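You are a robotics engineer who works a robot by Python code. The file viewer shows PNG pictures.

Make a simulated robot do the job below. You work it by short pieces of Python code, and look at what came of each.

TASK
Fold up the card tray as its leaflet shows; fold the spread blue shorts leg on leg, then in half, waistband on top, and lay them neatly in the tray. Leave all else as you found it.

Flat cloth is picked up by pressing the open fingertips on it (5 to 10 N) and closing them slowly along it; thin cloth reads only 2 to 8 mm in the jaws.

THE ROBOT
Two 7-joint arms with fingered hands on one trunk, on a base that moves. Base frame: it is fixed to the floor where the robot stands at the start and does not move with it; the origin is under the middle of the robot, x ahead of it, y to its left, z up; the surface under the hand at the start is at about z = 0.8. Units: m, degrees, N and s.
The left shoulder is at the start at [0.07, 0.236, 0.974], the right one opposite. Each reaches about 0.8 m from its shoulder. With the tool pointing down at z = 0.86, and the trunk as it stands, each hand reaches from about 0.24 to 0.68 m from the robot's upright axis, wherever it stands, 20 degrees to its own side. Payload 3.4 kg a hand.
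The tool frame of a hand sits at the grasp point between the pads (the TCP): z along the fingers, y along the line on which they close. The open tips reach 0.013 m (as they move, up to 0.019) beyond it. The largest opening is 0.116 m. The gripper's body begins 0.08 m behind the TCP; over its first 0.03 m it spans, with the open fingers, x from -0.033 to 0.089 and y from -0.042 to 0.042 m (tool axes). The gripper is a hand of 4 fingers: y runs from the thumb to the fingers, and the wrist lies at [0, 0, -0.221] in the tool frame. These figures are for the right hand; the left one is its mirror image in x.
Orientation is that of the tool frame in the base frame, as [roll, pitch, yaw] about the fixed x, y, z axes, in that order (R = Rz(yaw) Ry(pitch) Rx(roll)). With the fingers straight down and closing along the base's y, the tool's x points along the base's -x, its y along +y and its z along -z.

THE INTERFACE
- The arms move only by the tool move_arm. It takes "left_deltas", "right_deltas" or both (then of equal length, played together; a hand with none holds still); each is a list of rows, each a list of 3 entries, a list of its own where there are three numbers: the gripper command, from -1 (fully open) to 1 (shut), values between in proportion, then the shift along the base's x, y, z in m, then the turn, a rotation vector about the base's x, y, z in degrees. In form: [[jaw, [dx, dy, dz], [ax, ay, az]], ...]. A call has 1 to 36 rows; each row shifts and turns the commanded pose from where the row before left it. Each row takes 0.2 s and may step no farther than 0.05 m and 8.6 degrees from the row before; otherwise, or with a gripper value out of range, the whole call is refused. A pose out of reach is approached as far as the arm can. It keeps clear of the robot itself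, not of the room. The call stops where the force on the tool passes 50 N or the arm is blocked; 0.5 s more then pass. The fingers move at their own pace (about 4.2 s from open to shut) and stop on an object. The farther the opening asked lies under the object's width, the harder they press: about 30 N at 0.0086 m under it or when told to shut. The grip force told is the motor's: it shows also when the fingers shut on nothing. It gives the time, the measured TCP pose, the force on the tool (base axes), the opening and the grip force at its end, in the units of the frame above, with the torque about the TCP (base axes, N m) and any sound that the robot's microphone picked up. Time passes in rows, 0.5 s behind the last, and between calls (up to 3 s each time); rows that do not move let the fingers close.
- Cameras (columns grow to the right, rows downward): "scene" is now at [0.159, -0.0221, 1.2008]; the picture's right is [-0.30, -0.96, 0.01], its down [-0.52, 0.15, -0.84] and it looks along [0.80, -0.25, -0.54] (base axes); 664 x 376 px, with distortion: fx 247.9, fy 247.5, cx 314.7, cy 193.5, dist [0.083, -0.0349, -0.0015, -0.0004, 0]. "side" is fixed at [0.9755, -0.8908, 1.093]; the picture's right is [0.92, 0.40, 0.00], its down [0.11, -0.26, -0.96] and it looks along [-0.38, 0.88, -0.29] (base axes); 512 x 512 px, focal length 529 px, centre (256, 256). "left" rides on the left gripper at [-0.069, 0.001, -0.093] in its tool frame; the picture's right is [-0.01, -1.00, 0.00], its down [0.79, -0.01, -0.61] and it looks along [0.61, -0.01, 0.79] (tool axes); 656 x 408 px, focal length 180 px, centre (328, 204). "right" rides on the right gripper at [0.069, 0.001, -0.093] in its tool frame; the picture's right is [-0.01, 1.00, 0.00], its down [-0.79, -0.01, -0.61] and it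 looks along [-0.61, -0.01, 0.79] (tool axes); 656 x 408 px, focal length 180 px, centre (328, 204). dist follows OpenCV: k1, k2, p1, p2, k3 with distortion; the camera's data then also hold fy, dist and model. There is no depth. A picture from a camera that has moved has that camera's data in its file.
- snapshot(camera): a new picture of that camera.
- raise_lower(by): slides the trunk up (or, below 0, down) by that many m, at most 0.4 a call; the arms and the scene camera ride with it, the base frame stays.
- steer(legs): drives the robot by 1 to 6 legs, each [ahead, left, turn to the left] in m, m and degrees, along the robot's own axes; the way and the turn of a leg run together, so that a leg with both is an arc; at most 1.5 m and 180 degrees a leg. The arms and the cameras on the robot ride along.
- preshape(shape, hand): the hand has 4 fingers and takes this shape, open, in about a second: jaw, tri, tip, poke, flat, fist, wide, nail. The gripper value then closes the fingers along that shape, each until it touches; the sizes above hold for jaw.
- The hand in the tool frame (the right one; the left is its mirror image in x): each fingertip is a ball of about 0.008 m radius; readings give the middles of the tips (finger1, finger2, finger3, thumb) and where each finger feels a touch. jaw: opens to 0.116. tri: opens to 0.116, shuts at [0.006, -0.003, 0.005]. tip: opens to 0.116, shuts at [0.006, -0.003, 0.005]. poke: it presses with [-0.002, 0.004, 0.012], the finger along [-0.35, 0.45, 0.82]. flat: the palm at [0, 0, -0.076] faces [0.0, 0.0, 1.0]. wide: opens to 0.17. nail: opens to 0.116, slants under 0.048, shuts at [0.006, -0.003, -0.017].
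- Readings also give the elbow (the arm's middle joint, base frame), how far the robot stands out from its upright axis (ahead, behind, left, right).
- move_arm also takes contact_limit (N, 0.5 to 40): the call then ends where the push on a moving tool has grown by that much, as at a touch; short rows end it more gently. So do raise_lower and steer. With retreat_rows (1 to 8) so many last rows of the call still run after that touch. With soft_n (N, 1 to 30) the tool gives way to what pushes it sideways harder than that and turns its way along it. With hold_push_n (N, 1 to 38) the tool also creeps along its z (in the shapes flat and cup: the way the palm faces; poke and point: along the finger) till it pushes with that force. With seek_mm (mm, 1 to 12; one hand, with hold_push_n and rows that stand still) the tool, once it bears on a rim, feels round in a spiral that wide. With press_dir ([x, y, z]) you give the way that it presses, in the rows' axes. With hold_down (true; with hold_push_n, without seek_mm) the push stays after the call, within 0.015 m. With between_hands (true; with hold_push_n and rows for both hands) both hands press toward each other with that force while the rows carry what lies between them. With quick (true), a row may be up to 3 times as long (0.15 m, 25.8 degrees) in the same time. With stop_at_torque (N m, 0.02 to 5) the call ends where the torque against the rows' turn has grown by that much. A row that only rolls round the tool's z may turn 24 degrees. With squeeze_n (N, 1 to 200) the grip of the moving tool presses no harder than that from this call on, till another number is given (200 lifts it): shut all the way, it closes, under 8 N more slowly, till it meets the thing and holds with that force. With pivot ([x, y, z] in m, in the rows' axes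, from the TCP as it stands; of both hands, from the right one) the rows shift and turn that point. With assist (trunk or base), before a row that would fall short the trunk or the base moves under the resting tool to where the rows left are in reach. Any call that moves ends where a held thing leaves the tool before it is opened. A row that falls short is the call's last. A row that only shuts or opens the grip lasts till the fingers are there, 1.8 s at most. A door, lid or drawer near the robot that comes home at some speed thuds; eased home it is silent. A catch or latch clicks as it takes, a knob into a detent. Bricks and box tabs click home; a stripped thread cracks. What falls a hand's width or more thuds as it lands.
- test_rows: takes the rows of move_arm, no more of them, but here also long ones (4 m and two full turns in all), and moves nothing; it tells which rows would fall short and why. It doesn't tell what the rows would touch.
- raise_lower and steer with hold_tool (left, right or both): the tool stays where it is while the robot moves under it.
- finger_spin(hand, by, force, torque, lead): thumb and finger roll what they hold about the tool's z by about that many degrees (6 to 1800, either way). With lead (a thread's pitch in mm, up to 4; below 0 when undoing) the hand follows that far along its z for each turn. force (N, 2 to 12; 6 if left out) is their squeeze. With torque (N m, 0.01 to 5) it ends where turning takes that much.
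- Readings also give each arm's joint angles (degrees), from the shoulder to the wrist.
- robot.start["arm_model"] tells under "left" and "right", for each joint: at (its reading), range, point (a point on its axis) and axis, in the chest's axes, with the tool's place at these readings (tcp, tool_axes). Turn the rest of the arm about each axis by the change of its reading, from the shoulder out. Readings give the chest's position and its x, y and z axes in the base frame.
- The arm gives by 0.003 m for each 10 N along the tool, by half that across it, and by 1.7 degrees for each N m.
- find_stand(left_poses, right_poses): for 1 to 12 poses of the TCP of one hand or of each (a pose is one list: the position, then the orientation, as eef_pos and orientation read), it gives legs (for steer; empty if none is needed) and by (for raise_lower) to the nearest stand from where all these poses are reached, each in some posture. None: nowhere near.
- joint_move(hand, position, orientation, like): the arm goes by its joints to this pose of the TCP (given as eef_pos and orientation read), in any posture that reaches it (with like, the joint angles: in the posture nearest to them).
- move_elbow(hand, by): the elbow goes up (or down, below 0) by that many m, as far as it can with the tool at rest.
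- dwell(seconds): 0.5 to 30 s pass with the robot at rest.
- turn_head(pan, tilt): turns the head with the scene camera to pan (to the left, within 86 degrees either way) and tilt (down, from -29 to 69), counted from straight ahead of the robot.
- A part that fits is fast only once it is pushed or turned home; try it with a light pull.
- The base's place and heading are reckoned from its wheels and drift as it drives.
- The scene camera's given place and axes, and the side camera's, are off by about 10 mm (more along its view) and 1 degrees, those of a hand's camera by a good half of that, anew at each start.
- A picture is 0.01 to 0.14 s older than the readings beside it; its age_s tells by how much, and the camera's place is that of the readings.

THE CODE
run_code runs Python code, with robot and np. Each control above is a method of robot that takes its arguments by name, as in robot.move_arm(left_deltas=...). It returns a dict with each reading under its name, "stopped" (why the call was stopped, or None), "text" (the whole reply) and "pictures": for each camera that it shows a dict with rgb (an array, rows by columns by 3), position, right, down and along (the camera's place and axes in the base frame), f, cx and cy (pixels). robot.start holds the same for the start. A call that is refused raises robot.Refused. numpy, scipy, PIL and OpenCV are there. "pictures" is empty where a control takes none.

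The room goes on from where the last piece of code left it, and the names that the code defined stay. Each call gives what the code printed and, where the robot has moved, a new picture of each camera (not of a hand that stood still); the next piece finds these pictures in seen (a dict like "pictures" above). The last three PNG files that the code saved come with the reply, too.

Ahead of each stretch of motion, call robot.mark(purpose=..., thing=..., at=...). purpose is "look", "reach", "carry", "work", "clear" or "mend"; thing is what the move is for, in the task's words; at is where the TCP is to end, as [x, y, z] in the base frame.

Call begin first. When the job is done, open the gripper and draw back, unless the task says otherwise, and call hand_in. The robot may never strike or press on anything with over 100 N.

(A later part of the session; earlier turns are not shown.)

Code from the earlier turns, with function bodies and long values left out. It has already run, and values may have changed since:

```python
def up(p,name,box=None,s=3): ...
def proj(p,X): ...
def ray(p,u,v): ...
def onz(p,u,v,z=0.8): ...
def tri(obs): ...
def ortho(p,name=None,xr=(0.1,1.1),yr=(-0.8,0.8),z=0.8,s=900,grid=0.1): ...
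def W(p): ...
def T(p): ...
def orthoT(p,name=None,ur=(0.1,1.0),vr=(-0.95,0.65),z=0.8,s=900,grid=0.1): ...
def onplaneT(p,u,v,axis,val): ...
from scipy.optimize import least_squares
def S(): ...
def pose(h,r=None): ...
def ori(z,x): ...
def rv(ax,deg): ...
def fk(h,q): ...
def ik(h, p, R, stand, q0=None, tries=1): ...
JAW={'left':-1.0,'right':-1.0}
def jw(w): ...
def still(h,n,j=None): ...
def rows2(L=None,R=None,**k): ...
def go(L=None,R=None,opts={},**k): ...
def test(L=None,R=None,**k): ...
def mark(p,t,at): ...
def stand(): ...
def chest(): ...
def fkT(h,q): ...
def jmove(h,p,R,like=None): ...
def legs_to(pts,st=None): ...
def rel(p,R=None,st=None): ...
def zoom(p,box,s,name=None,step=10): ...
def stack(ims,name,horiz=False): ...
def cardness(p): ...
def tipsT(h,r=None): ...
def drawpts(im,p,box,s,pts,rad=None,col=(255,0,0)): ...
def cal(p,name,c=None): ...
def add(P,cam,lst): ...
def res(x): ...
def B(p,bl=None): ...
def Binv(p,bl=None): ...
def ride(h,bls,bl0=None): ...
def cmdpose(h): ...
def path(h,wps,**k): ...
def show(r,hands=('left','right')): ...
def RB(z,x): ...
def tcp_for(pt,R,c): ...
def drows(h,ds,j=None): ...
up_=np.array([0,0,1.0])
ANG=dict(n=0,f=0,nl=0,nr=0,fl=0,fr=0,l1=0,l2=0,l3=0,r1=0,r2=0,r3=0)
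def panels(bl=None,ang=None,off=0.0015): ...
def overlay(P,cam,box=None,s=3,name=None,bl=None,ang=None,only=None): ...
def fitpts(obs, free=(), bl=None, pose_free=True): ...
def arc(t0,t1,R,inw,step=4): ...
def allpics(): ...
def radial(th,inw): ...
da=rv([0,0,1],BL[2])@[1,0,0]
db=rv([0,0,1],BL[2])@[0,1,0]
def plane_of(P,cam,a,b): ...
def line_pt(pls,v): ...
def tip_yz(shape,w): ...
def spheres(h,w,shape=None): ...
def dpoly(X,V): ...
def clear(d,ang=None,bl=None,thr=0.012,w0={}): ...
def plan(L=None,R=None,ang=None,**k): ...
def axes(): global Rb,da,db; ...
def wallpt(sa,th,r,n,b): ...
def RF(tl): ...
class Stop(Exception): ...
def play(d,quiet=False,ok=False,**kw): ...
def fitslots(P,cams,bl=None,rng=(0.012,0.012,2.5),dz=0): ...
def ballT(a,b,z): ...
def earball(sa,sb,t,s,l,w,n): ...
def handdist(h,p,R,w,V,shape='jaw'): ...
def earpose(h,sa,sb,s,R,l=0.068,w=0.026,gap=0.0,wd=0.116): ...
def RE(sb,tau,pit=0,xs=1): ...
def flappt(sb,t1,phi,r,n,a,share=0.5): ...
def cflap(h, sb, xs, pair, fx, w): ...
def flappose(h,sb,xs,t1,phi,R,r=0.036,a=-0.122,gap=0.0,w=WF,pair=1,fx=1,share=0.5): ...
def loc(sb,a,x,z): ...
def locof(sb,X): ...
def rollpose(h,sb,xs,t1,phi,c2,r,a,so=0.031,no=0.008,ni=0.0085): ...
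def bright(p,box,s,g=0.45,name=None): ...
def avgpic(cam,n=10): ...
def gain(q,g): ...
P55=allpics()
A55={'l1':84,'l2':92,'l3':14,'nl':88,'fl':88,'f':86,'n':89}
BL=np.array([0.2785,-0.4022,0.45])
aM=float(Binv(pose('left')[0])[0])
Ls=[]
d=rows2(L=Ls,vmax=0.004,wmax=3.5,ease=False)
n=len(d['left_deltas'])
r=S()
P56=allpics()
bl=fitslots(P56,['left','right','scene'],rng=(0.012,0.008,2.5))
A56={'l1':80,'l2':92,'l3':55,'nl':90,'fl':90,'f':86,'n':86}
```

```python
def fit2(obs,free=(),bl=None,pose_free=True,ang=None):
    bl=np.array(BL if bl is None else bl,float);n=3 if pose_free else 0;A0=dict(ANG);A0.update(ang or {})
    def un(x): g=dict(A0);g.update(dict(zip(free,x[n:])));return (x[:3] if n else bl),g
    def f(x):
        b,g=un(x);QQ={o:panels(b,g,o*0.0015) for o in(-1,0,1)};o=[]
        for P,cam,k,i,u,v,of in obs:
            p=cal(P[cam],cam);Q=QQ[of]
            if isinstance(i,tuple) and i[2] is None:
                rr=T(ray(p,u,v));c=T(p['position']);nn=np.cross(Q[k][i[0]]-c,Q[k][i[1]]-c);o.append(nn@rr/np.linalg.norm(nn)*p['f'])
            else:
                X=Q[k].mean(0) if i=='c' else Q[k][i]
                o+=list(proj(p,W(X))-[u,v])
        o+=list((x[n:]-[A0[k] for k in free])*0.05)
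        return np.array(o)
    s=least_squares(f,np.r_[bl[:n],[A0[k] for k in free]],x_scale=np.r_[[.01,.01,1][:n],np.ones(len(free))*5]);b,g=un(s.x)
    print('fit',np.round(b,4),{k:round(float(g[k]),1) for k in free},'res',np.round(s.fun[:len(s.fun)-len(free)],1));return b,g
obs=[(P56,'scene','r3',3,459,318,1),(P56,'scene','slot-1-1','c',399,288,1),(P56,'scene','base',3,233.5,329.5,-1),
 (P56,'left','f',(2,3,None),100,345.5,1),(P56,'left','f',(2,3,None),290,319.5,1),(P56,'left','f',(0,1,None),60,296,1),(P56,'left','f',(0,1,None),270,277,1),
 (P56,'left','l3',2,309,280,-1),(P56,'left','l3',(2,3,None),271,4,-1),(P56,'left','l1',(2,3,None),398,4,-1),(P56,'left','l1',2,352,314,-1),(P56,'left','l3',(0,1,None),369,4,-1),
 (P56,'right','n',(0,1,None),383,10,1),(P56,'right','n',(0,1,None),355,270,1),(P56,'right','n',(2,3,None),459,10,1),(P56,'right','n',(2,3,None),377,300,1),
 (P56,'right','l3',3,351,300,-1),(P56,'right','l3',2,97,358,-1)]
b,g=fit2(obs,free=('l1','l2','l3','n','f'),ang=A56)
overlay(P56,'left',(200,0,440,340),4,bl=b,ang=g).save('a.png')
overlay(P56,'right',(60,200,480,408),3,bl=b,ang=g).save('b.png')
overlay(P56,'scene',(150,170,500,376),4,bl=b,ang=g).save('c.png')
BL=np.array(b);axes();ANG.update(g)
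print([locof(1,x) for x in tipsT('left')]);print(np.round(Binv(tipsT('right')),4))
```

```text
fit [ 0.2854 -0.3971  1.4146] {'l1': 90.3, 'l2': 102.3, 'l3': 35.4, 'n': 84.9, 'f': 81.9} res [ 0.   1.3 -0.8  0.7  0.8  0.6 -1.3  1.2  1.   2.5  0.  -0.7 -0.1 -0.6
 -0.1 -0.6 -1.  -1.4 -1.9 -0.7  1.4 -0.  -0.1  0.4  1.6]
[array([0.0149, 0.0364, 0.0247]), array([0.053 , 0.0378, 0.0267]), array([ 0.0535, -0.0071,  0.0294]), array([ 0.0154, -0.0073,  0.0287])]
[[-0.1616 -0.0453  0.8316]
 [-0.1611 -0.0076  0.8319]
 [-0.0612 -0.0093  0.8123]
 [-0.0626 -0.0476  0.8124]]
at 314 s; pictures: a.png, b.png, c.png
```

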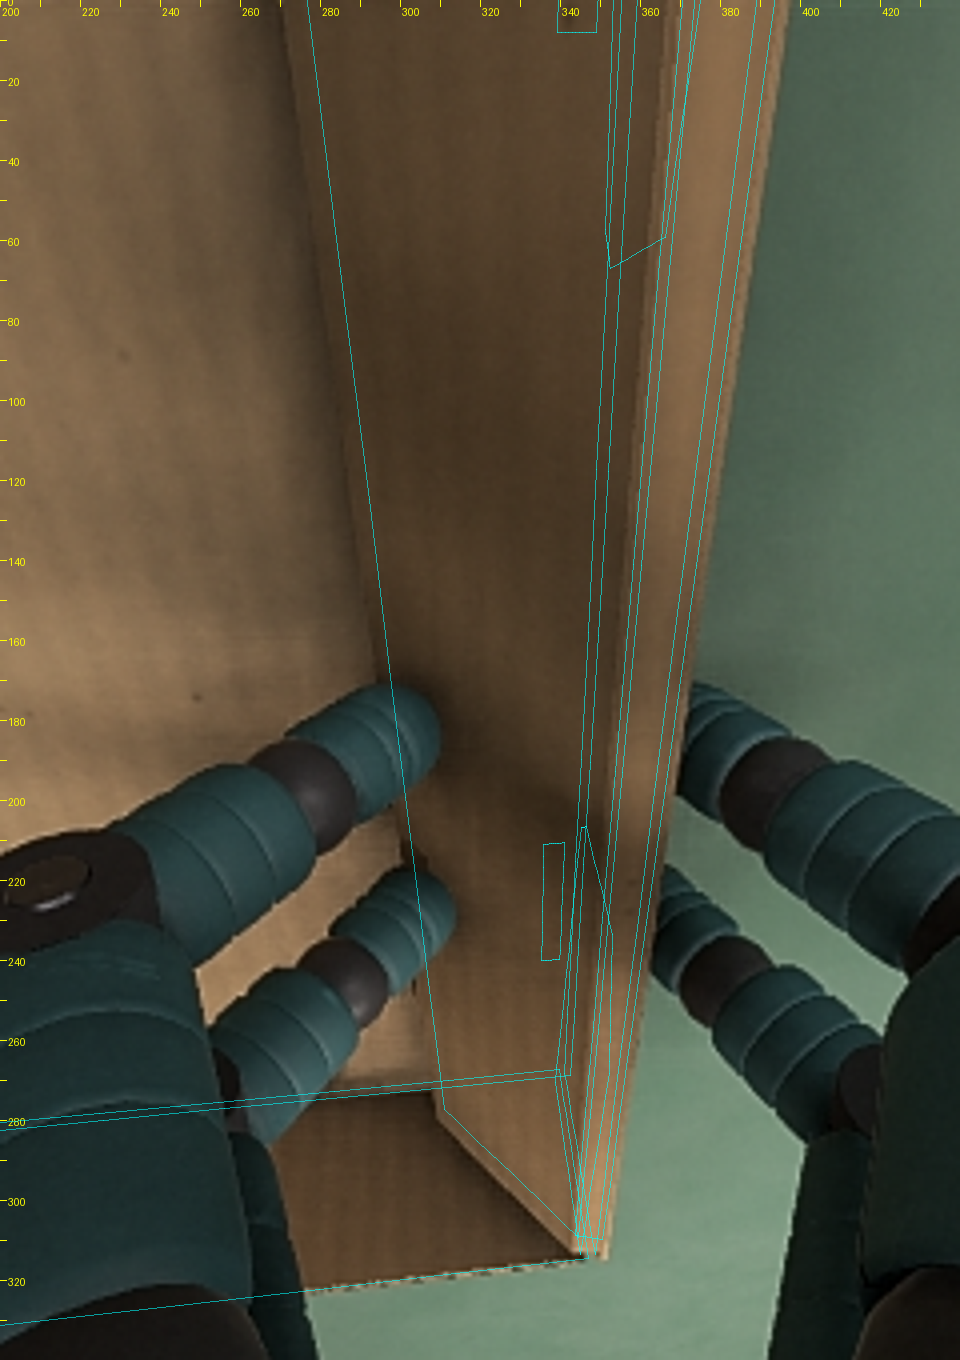

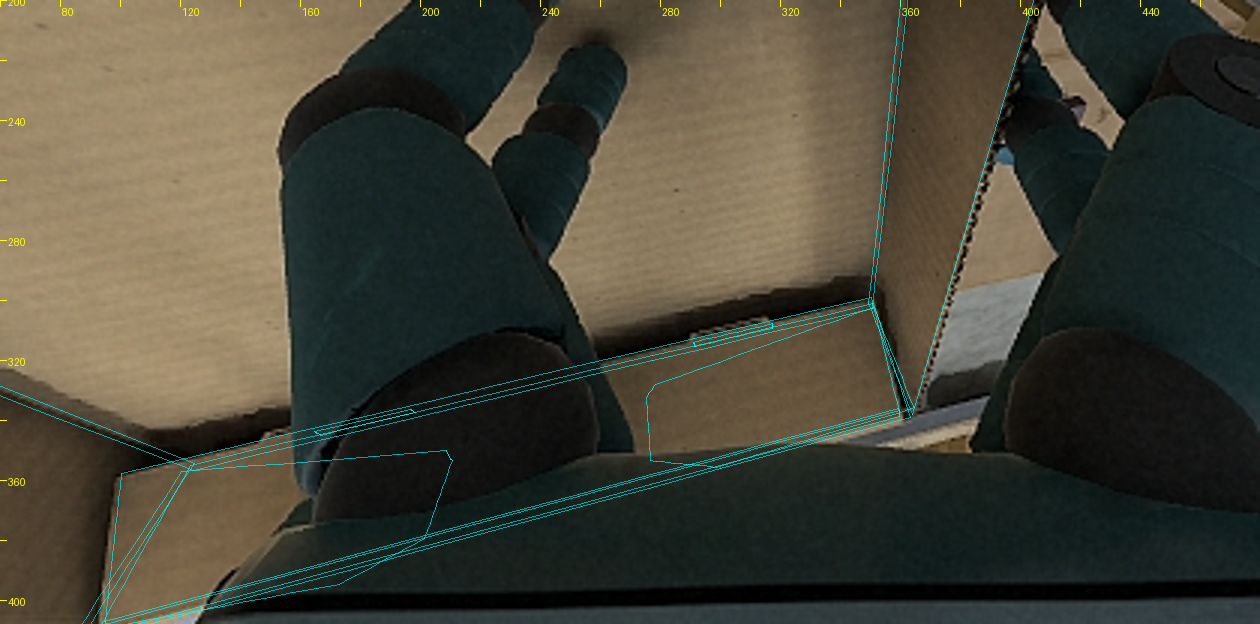

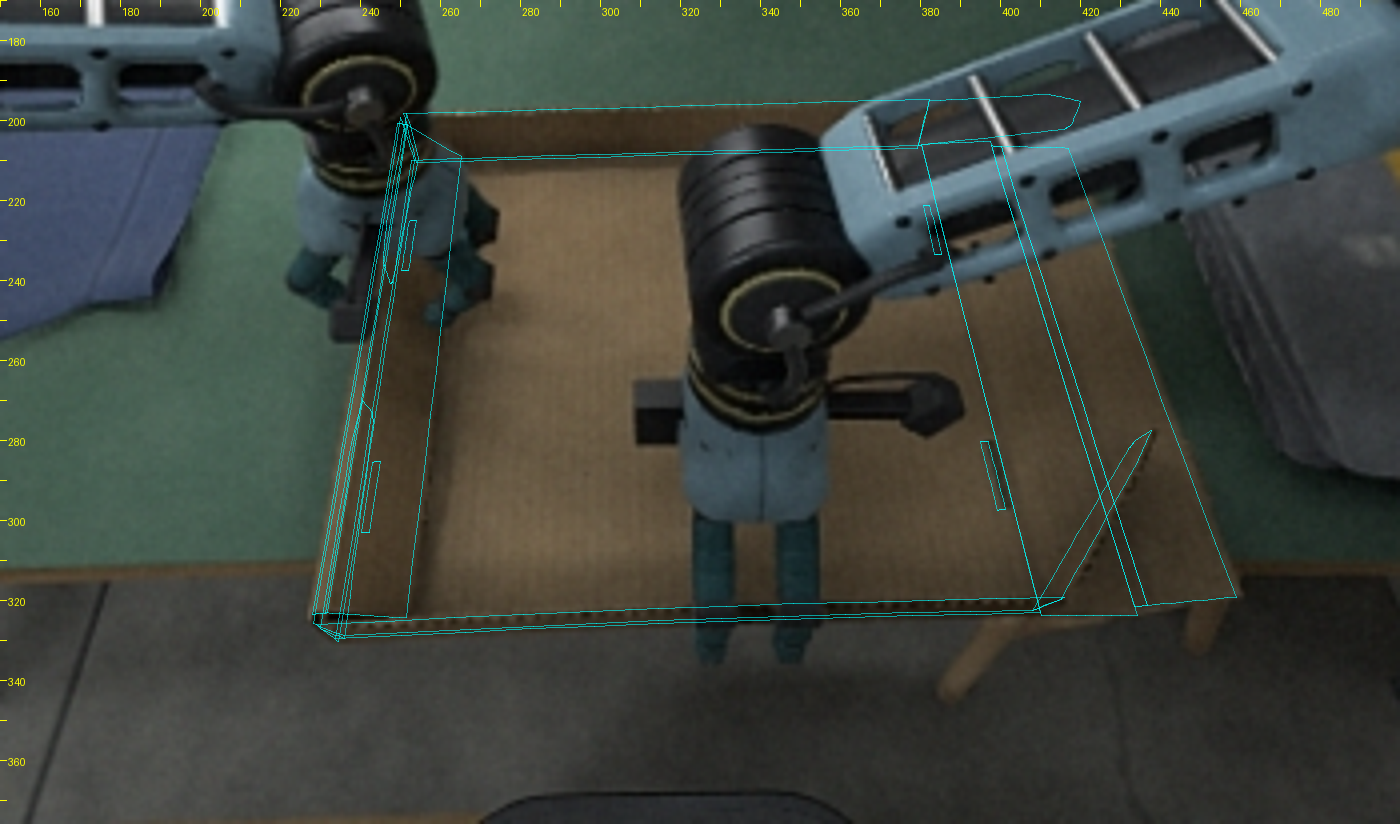

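```python
mark('work','card tray: left inner wall',pose('left')[0])
r=robot.move_arm(left_deltas=still('left',1,jw(0.0195)),squeeze_n=22);JAW['left']=jw(0.0195);show(r,['left'])
print([locof(1,x) for x in tipsT('left')])
P57=allpics()
A57={'l1':86,'l2':98,'l3':55}
overlay(P57,'left',(200,0,440,340),4,ang=A57).save('a.png')
overlay(P57,'right',(60,200,480,408),3,ang=A57).save('b.png')
```

```text
t 315.0 stopped: None
  left p [ 0.3152 -0.2345  0.8323] B [0.0338 0.1618] z [-0.    0.09 -1.  ] x [1.   0.01 0.  ] F [ 0.6 -0.2  3.3] w 0.0343 g 4.8 q [90, 39, -112, 108, -100, 74, 162] el [0.19 0.   1.16]
   left_mean force : [1.03, 0.19, 3.1]
   left_touch : [[-0.0188, 0.0174, 0.0075], [0.0184, 0.0161, 0.0076], [0.0184, -0.0167, 0.0023], [-0.0185, -0.0166, 0.0026]]
   right_mean force : [-0.03, 0.53, 1.44]
   right_touch : [None, [-0.0185, 0.044, -0.0141], [-0.017, -0.0567, 0.0122], None]
[array([0.0147, 0.0364, 0.0249]), array([0.0528, 0.0378, 0.0269]), array([ 0.0531, -0.0071,  0.0283]), array([ 0.016 , -0.0087,  0.0292])]
at 315 s; pictures: scene, side, a.png, b.png
```

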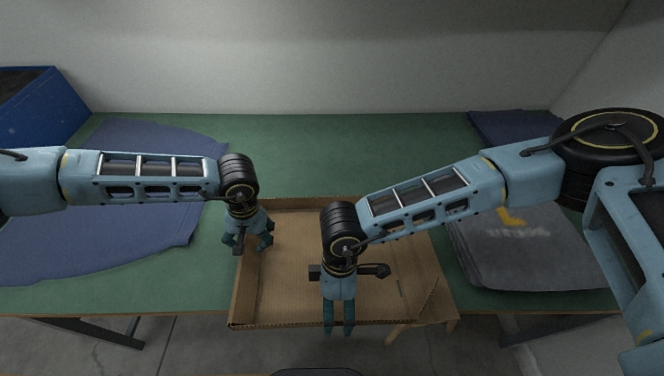

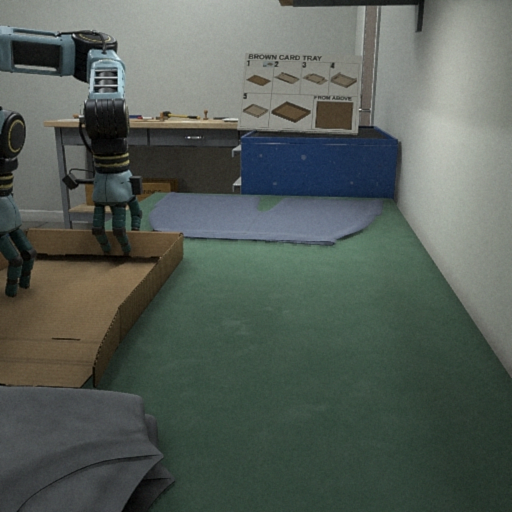

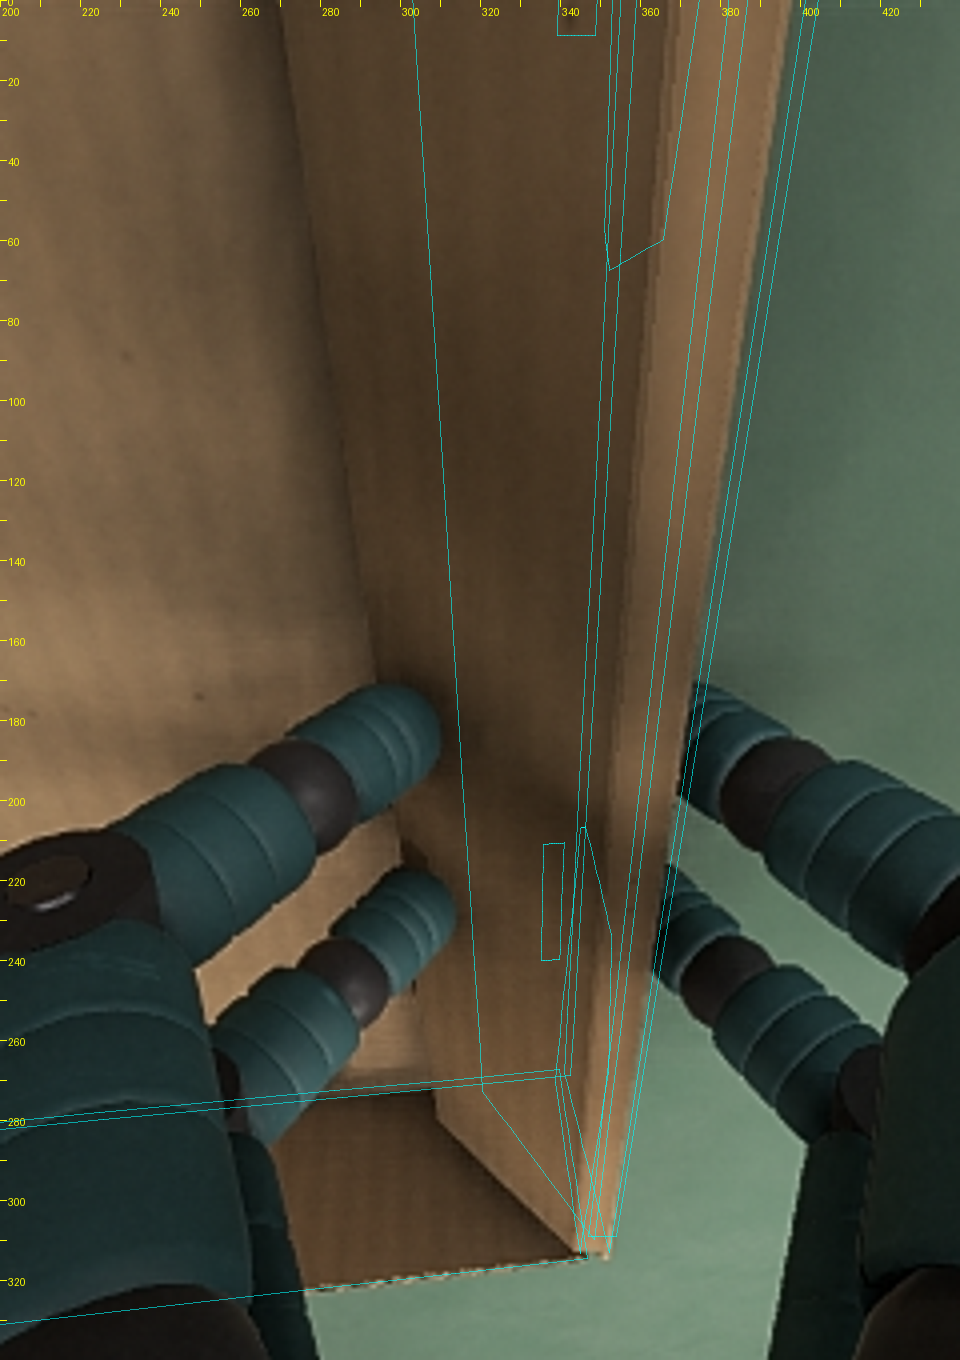

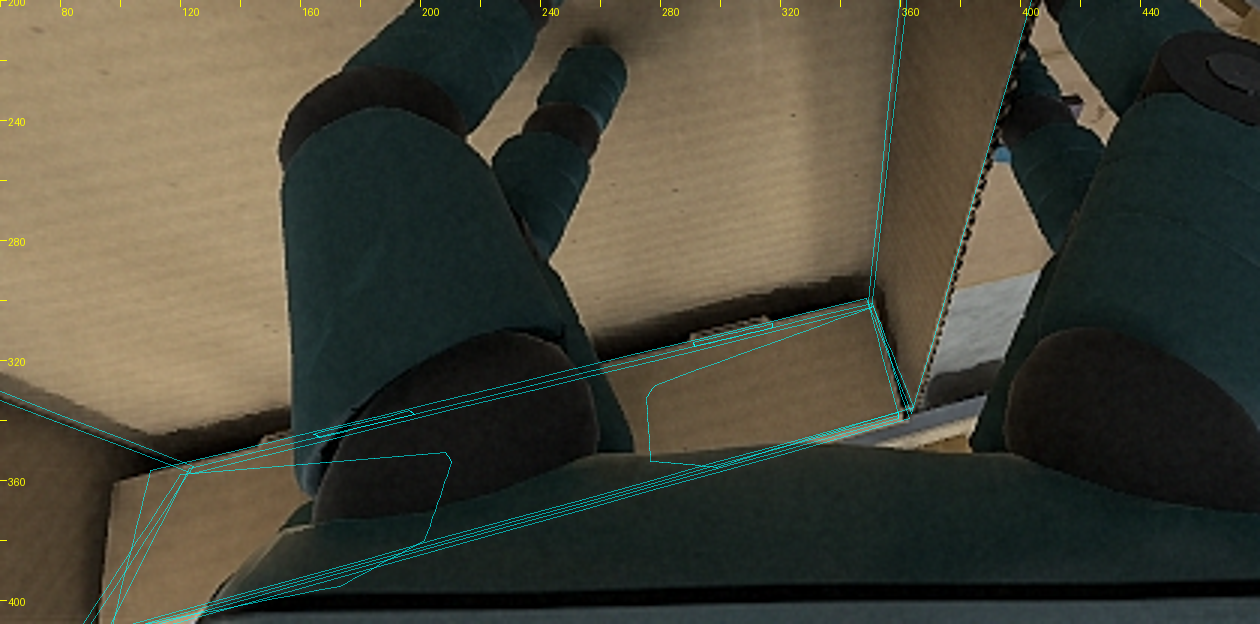

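```python
r=robot.move_arm(left_deltas=still('left',4,1.0),squeeze_n=24);JAW['left']=1.0;show(r,['left'])
print([locof(1,x) for x in tipsT('left')])
print(r['text'])
```

```text
t 316.0 stopped: None
  left p [ 0.3151 -0.2344  0.8322] B [0.0337 0.162 ] z [-0.    0.09 -1.  ] x [1.   0.01 0.  ] F [ 0.7 -0.1  3.5] w 0.0343 g 4.9 q [90, 39, -112, 108, -100, 74, 162] el [0.19 0.   1.16]
   left_mean force : [0.74, 0.2, 3.32]
   left_touch : [[-0.0185, 0.0172, 0.0083], [0.0177, 0.0161, 0.0085], [0.0187, -0.017, 0.0031], [-0.0186, -0.0162, 0.0031]]
   right_mean force : [0.34, 0.8, 1.51]
   right_touch : [None, [-0.019, 0.0445, -0.0138], None, None]
[array([0.0146, 0.0362, 0.0248]), array([0.0528, 0.0376, 0.0268]), array([ 0.053 , -0.0072,  0.0282]), array([ 0.0159, -0.0088,  0.0291])]
time: 316.0
left_eef_pos: [0.3699, -0.132, 0.8322]
left_orientation: [-175.0, 0.0, 17.5]
left_wrist_force: [0.7, 0.1, 3.5]
left_mean force: [0.74, 0.2, 3.32]
left_wrist_torque: [-0.12, -0.05, 0.06]
left_grip_width: 0.0343
left_grasp_force: 4.9
left_shape: jaw
left_fingertips: [[-0.0188, 0.0209, 0.0036], [0.0194, 0.0215, 0.0015], [0.0189, -0.0233, 0.004], [-0.0182, -0.0244, 0.0032]]
left_touch: [[-0.0185, 0.0172, 0.0083], [0.0177, 0.0161, 0.0085], [0.0187, -0.017, 0.0031], [-0.0186, -0.0162, 0.0031]]
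left_joint angles: [89.5, 39.3, -112.0, 108.5, -99.6, 73.8, 161.6]
left_elbow: [0.183, 0.058, 1.162]
right_eef_pos: [0.2925, -0.3574, 0.8268]
right_orientation: [168.5, 0.2, -72.5]
right_wrist_force: [0.2, 0.7, 0.7]
right_mean force: [0.34, 0.8, 1.51]
right_wrist_torque: [-0.14, 0.12, 0.03]
right_grip_width: 0.0857
right_grasp_force: 0.1
right_shape: nail
right_fingertips: [[0.0189, 0.0504, 0.0036], [-0.0191, 0.0508, 0.0049], [-0.0189, -0.051, 0.0046], [0.0186, -0.0508, 0.0051]]
right_touch: [-, [-0.019, 0.0445, -0.0138], -, -]
right_joint angles: [90.3, 23.3, -116.0, 118.6, -90.5, 66.1, 92.9]
right_elbow: [0.426, -0.609, 1.163]
left joints allow a turn about the tool's z of: [330.0, -10.0]
trunk travel left (down, up): [-0.681, 0.259]
robot x, y, heading: [0.0124, -0.4, 17.3]
stands out: [0.46, 0.26, 0.46, 0.39]
chest position: [0.0163, -0.4005, 1.1787]
chest axes: [[0.9544, 0.2984, -0.0023], [-0.2984, 0.9544, -0.0002], [0.0021, 0.0009, 1.0]]
head pan, tilt: [0.0, 51.9]
at 316 s; pictures: scene, side
```

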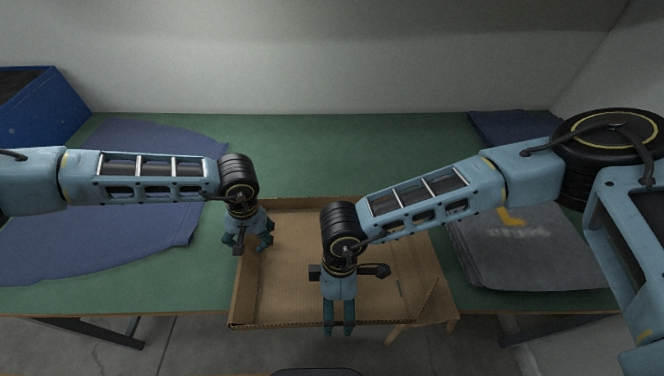

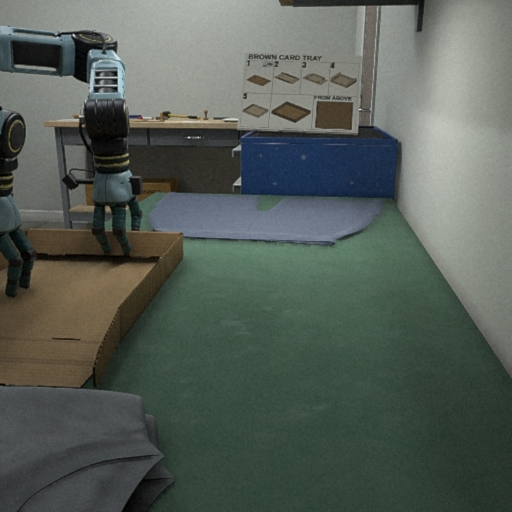

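```python
pc_,Rc_=cmdpose('right');ct=np.array([0,0.0445,-0.014]);cw=pc_+Rc_@ct
Rq=rv(db,2.6)@Rc_
Rw=[(tcp_for(cw-up_*0.0062-da*0.0005,Rq,ct),Rq,None)]
d=rows2(R=Rw,vmax=0.003);n=len(d['right_deltas'])
WI=0.037;d['left_deltas']=still('left',n,jw(WI))
mark('work','card tray: hold floor',Rw[-1][0])
r=play(d)
print([locof(1,x) for x in tipsT('left')])
Rk=RE(1,-6,0,1);cI=np.array([0,0.0245,0.004]);aM=float(Binv(pose('left')[0])[0])
Ls=[(tcp_for(flappt(1,89,ph_,r_,n_,aM,c2/ph_),Rk,cI),Rk,jw(WI)) for ph_,c2,r_,n_ in ((146,100,0.035,0.006),(156,98,0.034,0.005),(166,95,0.033,0.004))]
print([locof(1,w[0]+Rk@cI) for w in Ls])
```

```text
t 317.6 stopped: None
  right p [ 0.1754 -0.4271  0.8266] B [-0.1108 -0.0273] z [-0.2  -0.   -0.98] x [ 0.01 -1.   -0.  ] F [ 0.9 -0.6 24.5] w 0.0847 g 0.1 q [90, 23, -116, 118, -90, 66, 92] el [ 0.23 -0.71  1.16]
  left p [ 0.3147 -0.2349  0.8329] B [0.0332 0.1615] z [ 0.    0.09 -1.  ] x [1.   0.01 0.  ] F [ 1.6 -1.   4.6] w 0.036 g 0.0 q [89, 39, -112, 108, -100, 74, 161] el [0.19 0.   1.16]
   left_touch : [[-0.0189, 0.018, 0.0081], [0.0177, 0.0175, 0.0075], None, None]
   right_touch : [None, None, [-0.0195, -0.0557, 0.0121], [0.0187, -0.0573, 0.0123]]
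[array([0.0142, 0.0392, 0.026 ]), array([0.0527, 0.0384, 0.026 ]), array([ 0.0528, -0.0092,  0.0291]), array([ 0.0148, -0.009 ,  0.0286])]
[array([0.0332, 0.0306, 0.0217]), array([0.0332, 0.0245, 0.0185]), array([0.0332, 0.0181, 0.0167])]
at 318 s; pictures: scene, side
```

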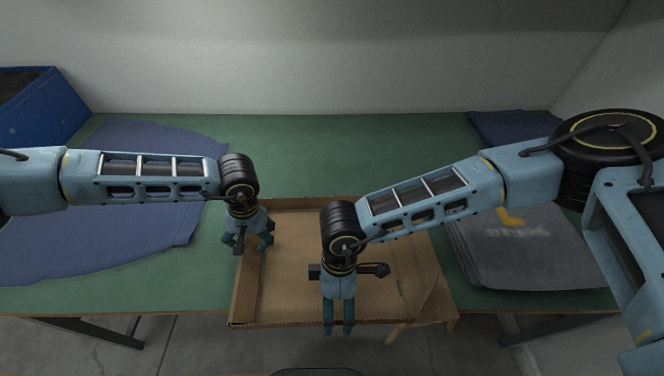

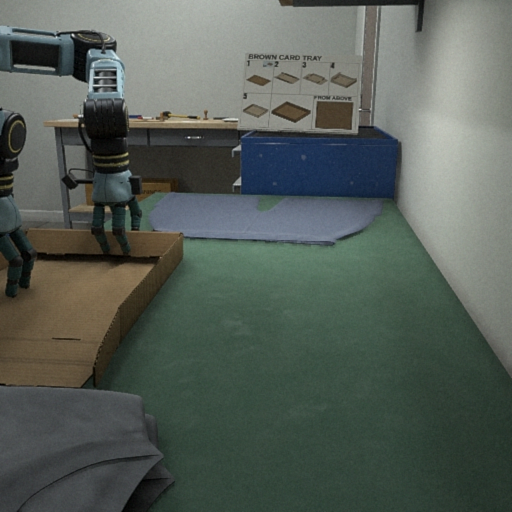

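```python
mark('work','card tray: left inner wall',Ls[-1][0])
r=go(L=Ls,vmax=0.004)
print([locof(1,x) for x in tipsT('left')],np.round(T(r['right_wrist_force']),1))
P58=allpics()
A58={'l1':88,'l2':95,'l3':68}
overlay(P58,'left',(200,0,440,340),4,ang=A58).save('a.png')
overlay(P58,'right',(60,200,480,408),3,ang=A58).save('b.png')
bright(cal(P58['side'],'side'),(0,180,220,290),6,0.6,name='c.png')
```

```text
t 319.9 stopped: None
  left p [ 0.3144 -0.2188  0.8274] B [0.0333 0.1776] z [-0.01  0.1  -0.99] x [ 1.    0.02 -0.  ] F [  0.  -14.5   3.3] w 0.0377 g 0.0 q [89, 41, -113, 108, -100, 74, 160] el [0.19 0.01 1.16]
   left_touch : [[-0.0192, 0.0226, 0.0071], [0.0188, 0.0217, 0.0064], None, None]
   right_touch : [None, [-0.0186, 0.044, -0.0147], [-0.0183, -0.0559, 0.0123], [0.0203, -0.0559, 0.0125]]
[array([0.0139, 0.0274, 0.0189]), array([0.0516, 0.027 , 0.0178]), array([ 0.053 , -0.0232,  0.0233]), array([ 0.0146, -0.0249,  0.0236])] [ 0.1  3.8 24.3]
at 320 s; pictures: scene, left, side, a.png, b.png, c.png
```

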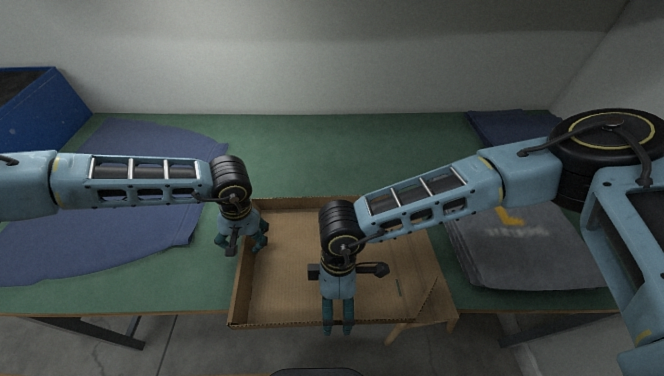

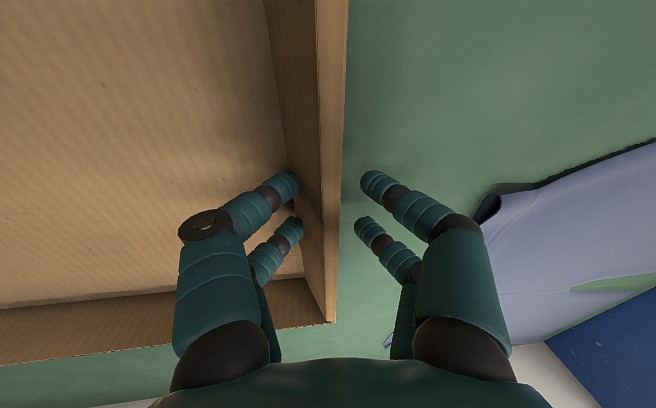

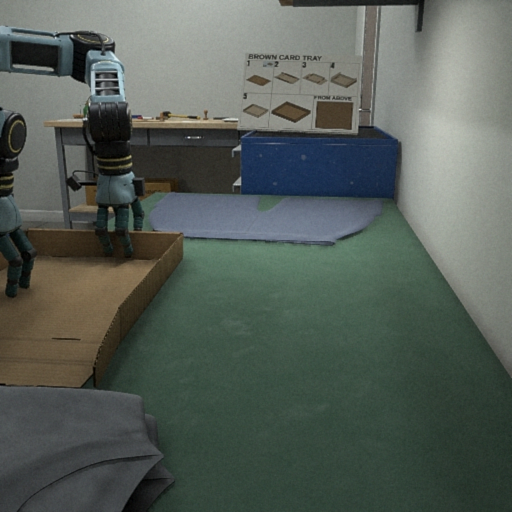

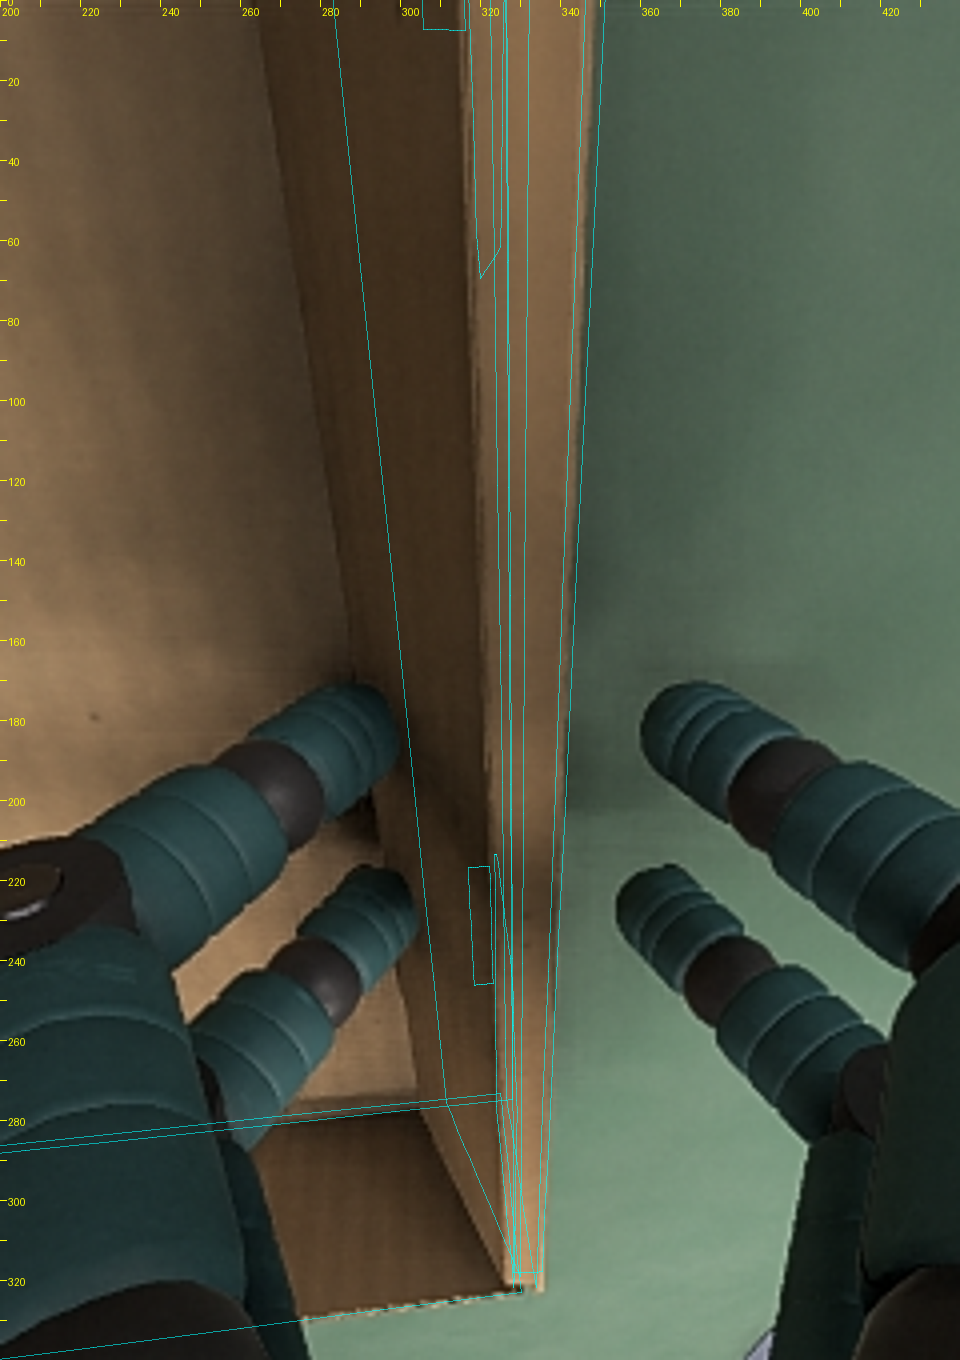

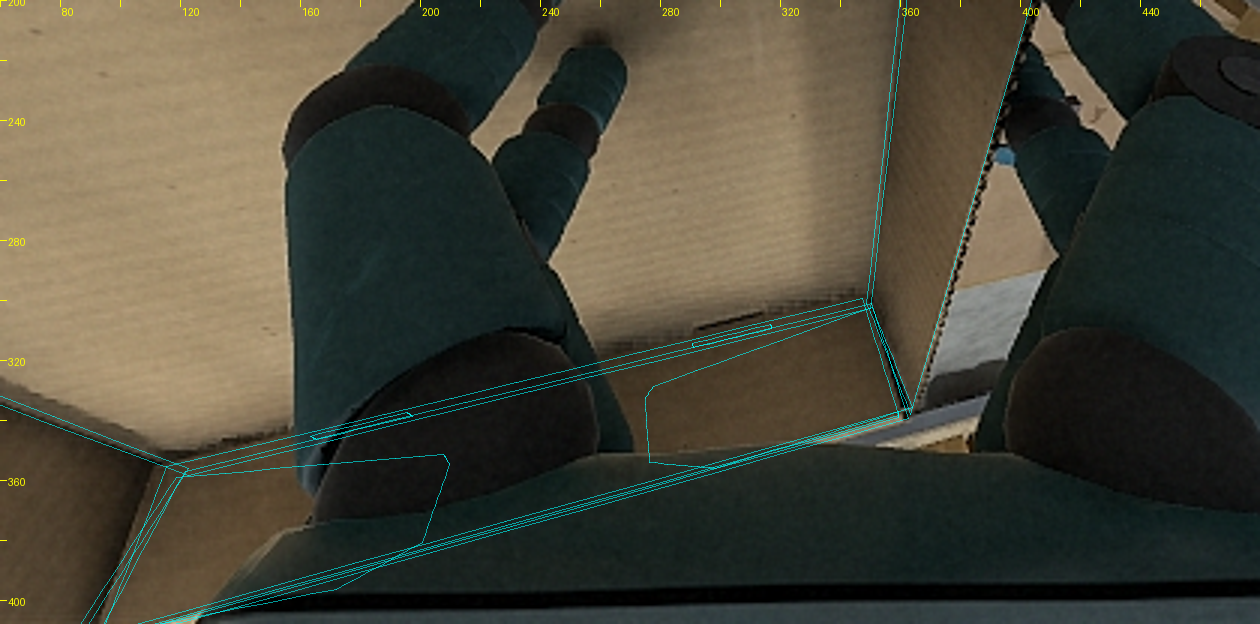

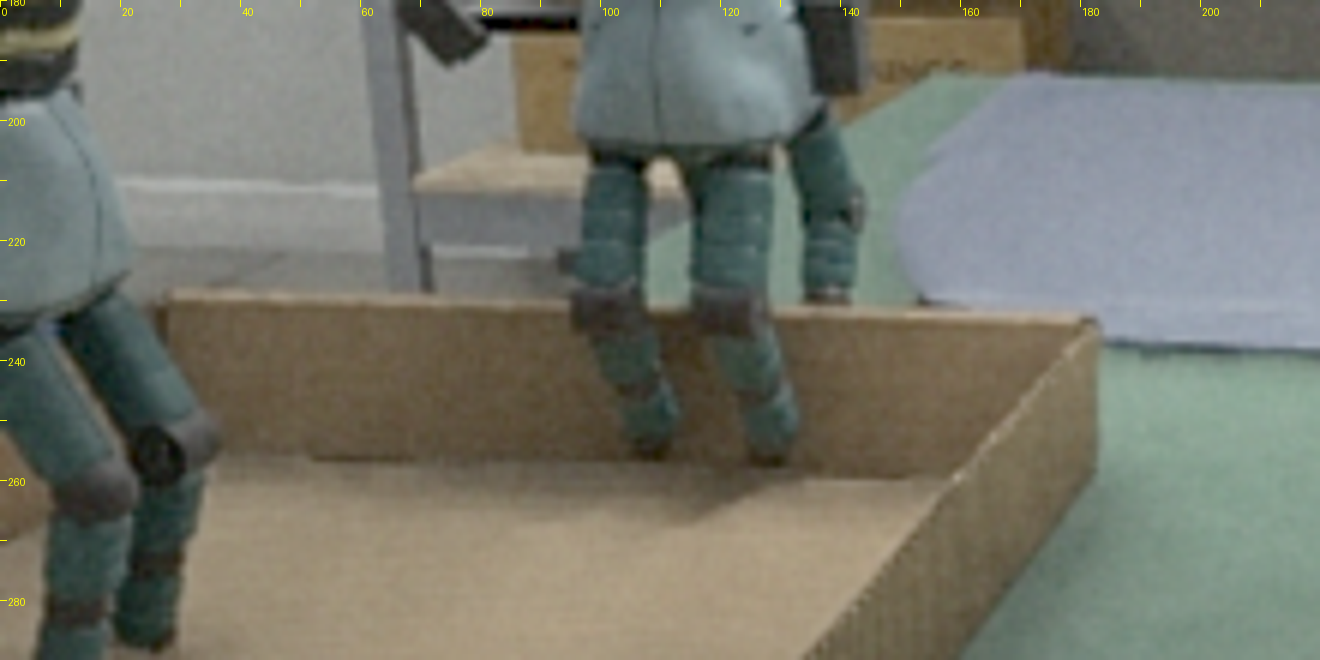

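```python
d={'left_deltas':drows('left',[db*0.003+up_*0.0004]*3),'right_deltas':drows('right',[-up_*0.0008]*2+[np.zeros(3)])}
mark('work','card tray: left inner wall',pose('left')[0]+db*0.009)
r=play(d)
print([locof(1,x) for x in tipsT('left')])
P59=allpics()
overlay(P59,'left',(200,0,440,340),4,ang=A58).save('a.png')
bright(cal(P59['right'],'right'),(60,260,420,408),4,0.6,name='b.png')
bright(cal(P59['side'],'side'),(0,180,220,290),6,0.6,name='c.png')
```

```text
t 321.1 stopped: None
  left p [ 0.3127 -0.2122  0.8272] B [0.0318 0.1842] z [-0.01  0.1  -1.  ] x [ 1.    0.02 -0.01] F [ -1.5 -22.1   0.5] w 0.0364 g 0.1 q [89, 43, -113, 109, -100, 73, 159] el [0.18 0.02 1.16]
  right p [ 0.1753 -0.4259  0.8263] B [-0.1108 -0.026 ] z [-0.2   0.   -0.98] x [ 0.02 -1.   -0.01] F [ 1.4  8.  26.7] w 0.086 g 0.1 q [90, 23, -116, 118, -90, 66, 92] el [ 0.23 -0.7   1.16]
   left_touch : [[-0.0192, 0.0197, 0.0054], [0.0175, 0.0188, 0.0057], None, None]
   right_touch : [None, None, [-0.0161, -0.0576, 0.0119], [0.022, -0.0576, 0.0123]]
[array([0.0131, 0.0185, 0.0187]), array([0.0501, 0.0164, 0.0184]), array([ 0.0516, -0.0297,  0.023 ]), array([ 0.0132, -0.0316,  0.0234])]
at 321 s; pictures: scene, left, side, a.png, b.png, c.png
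```

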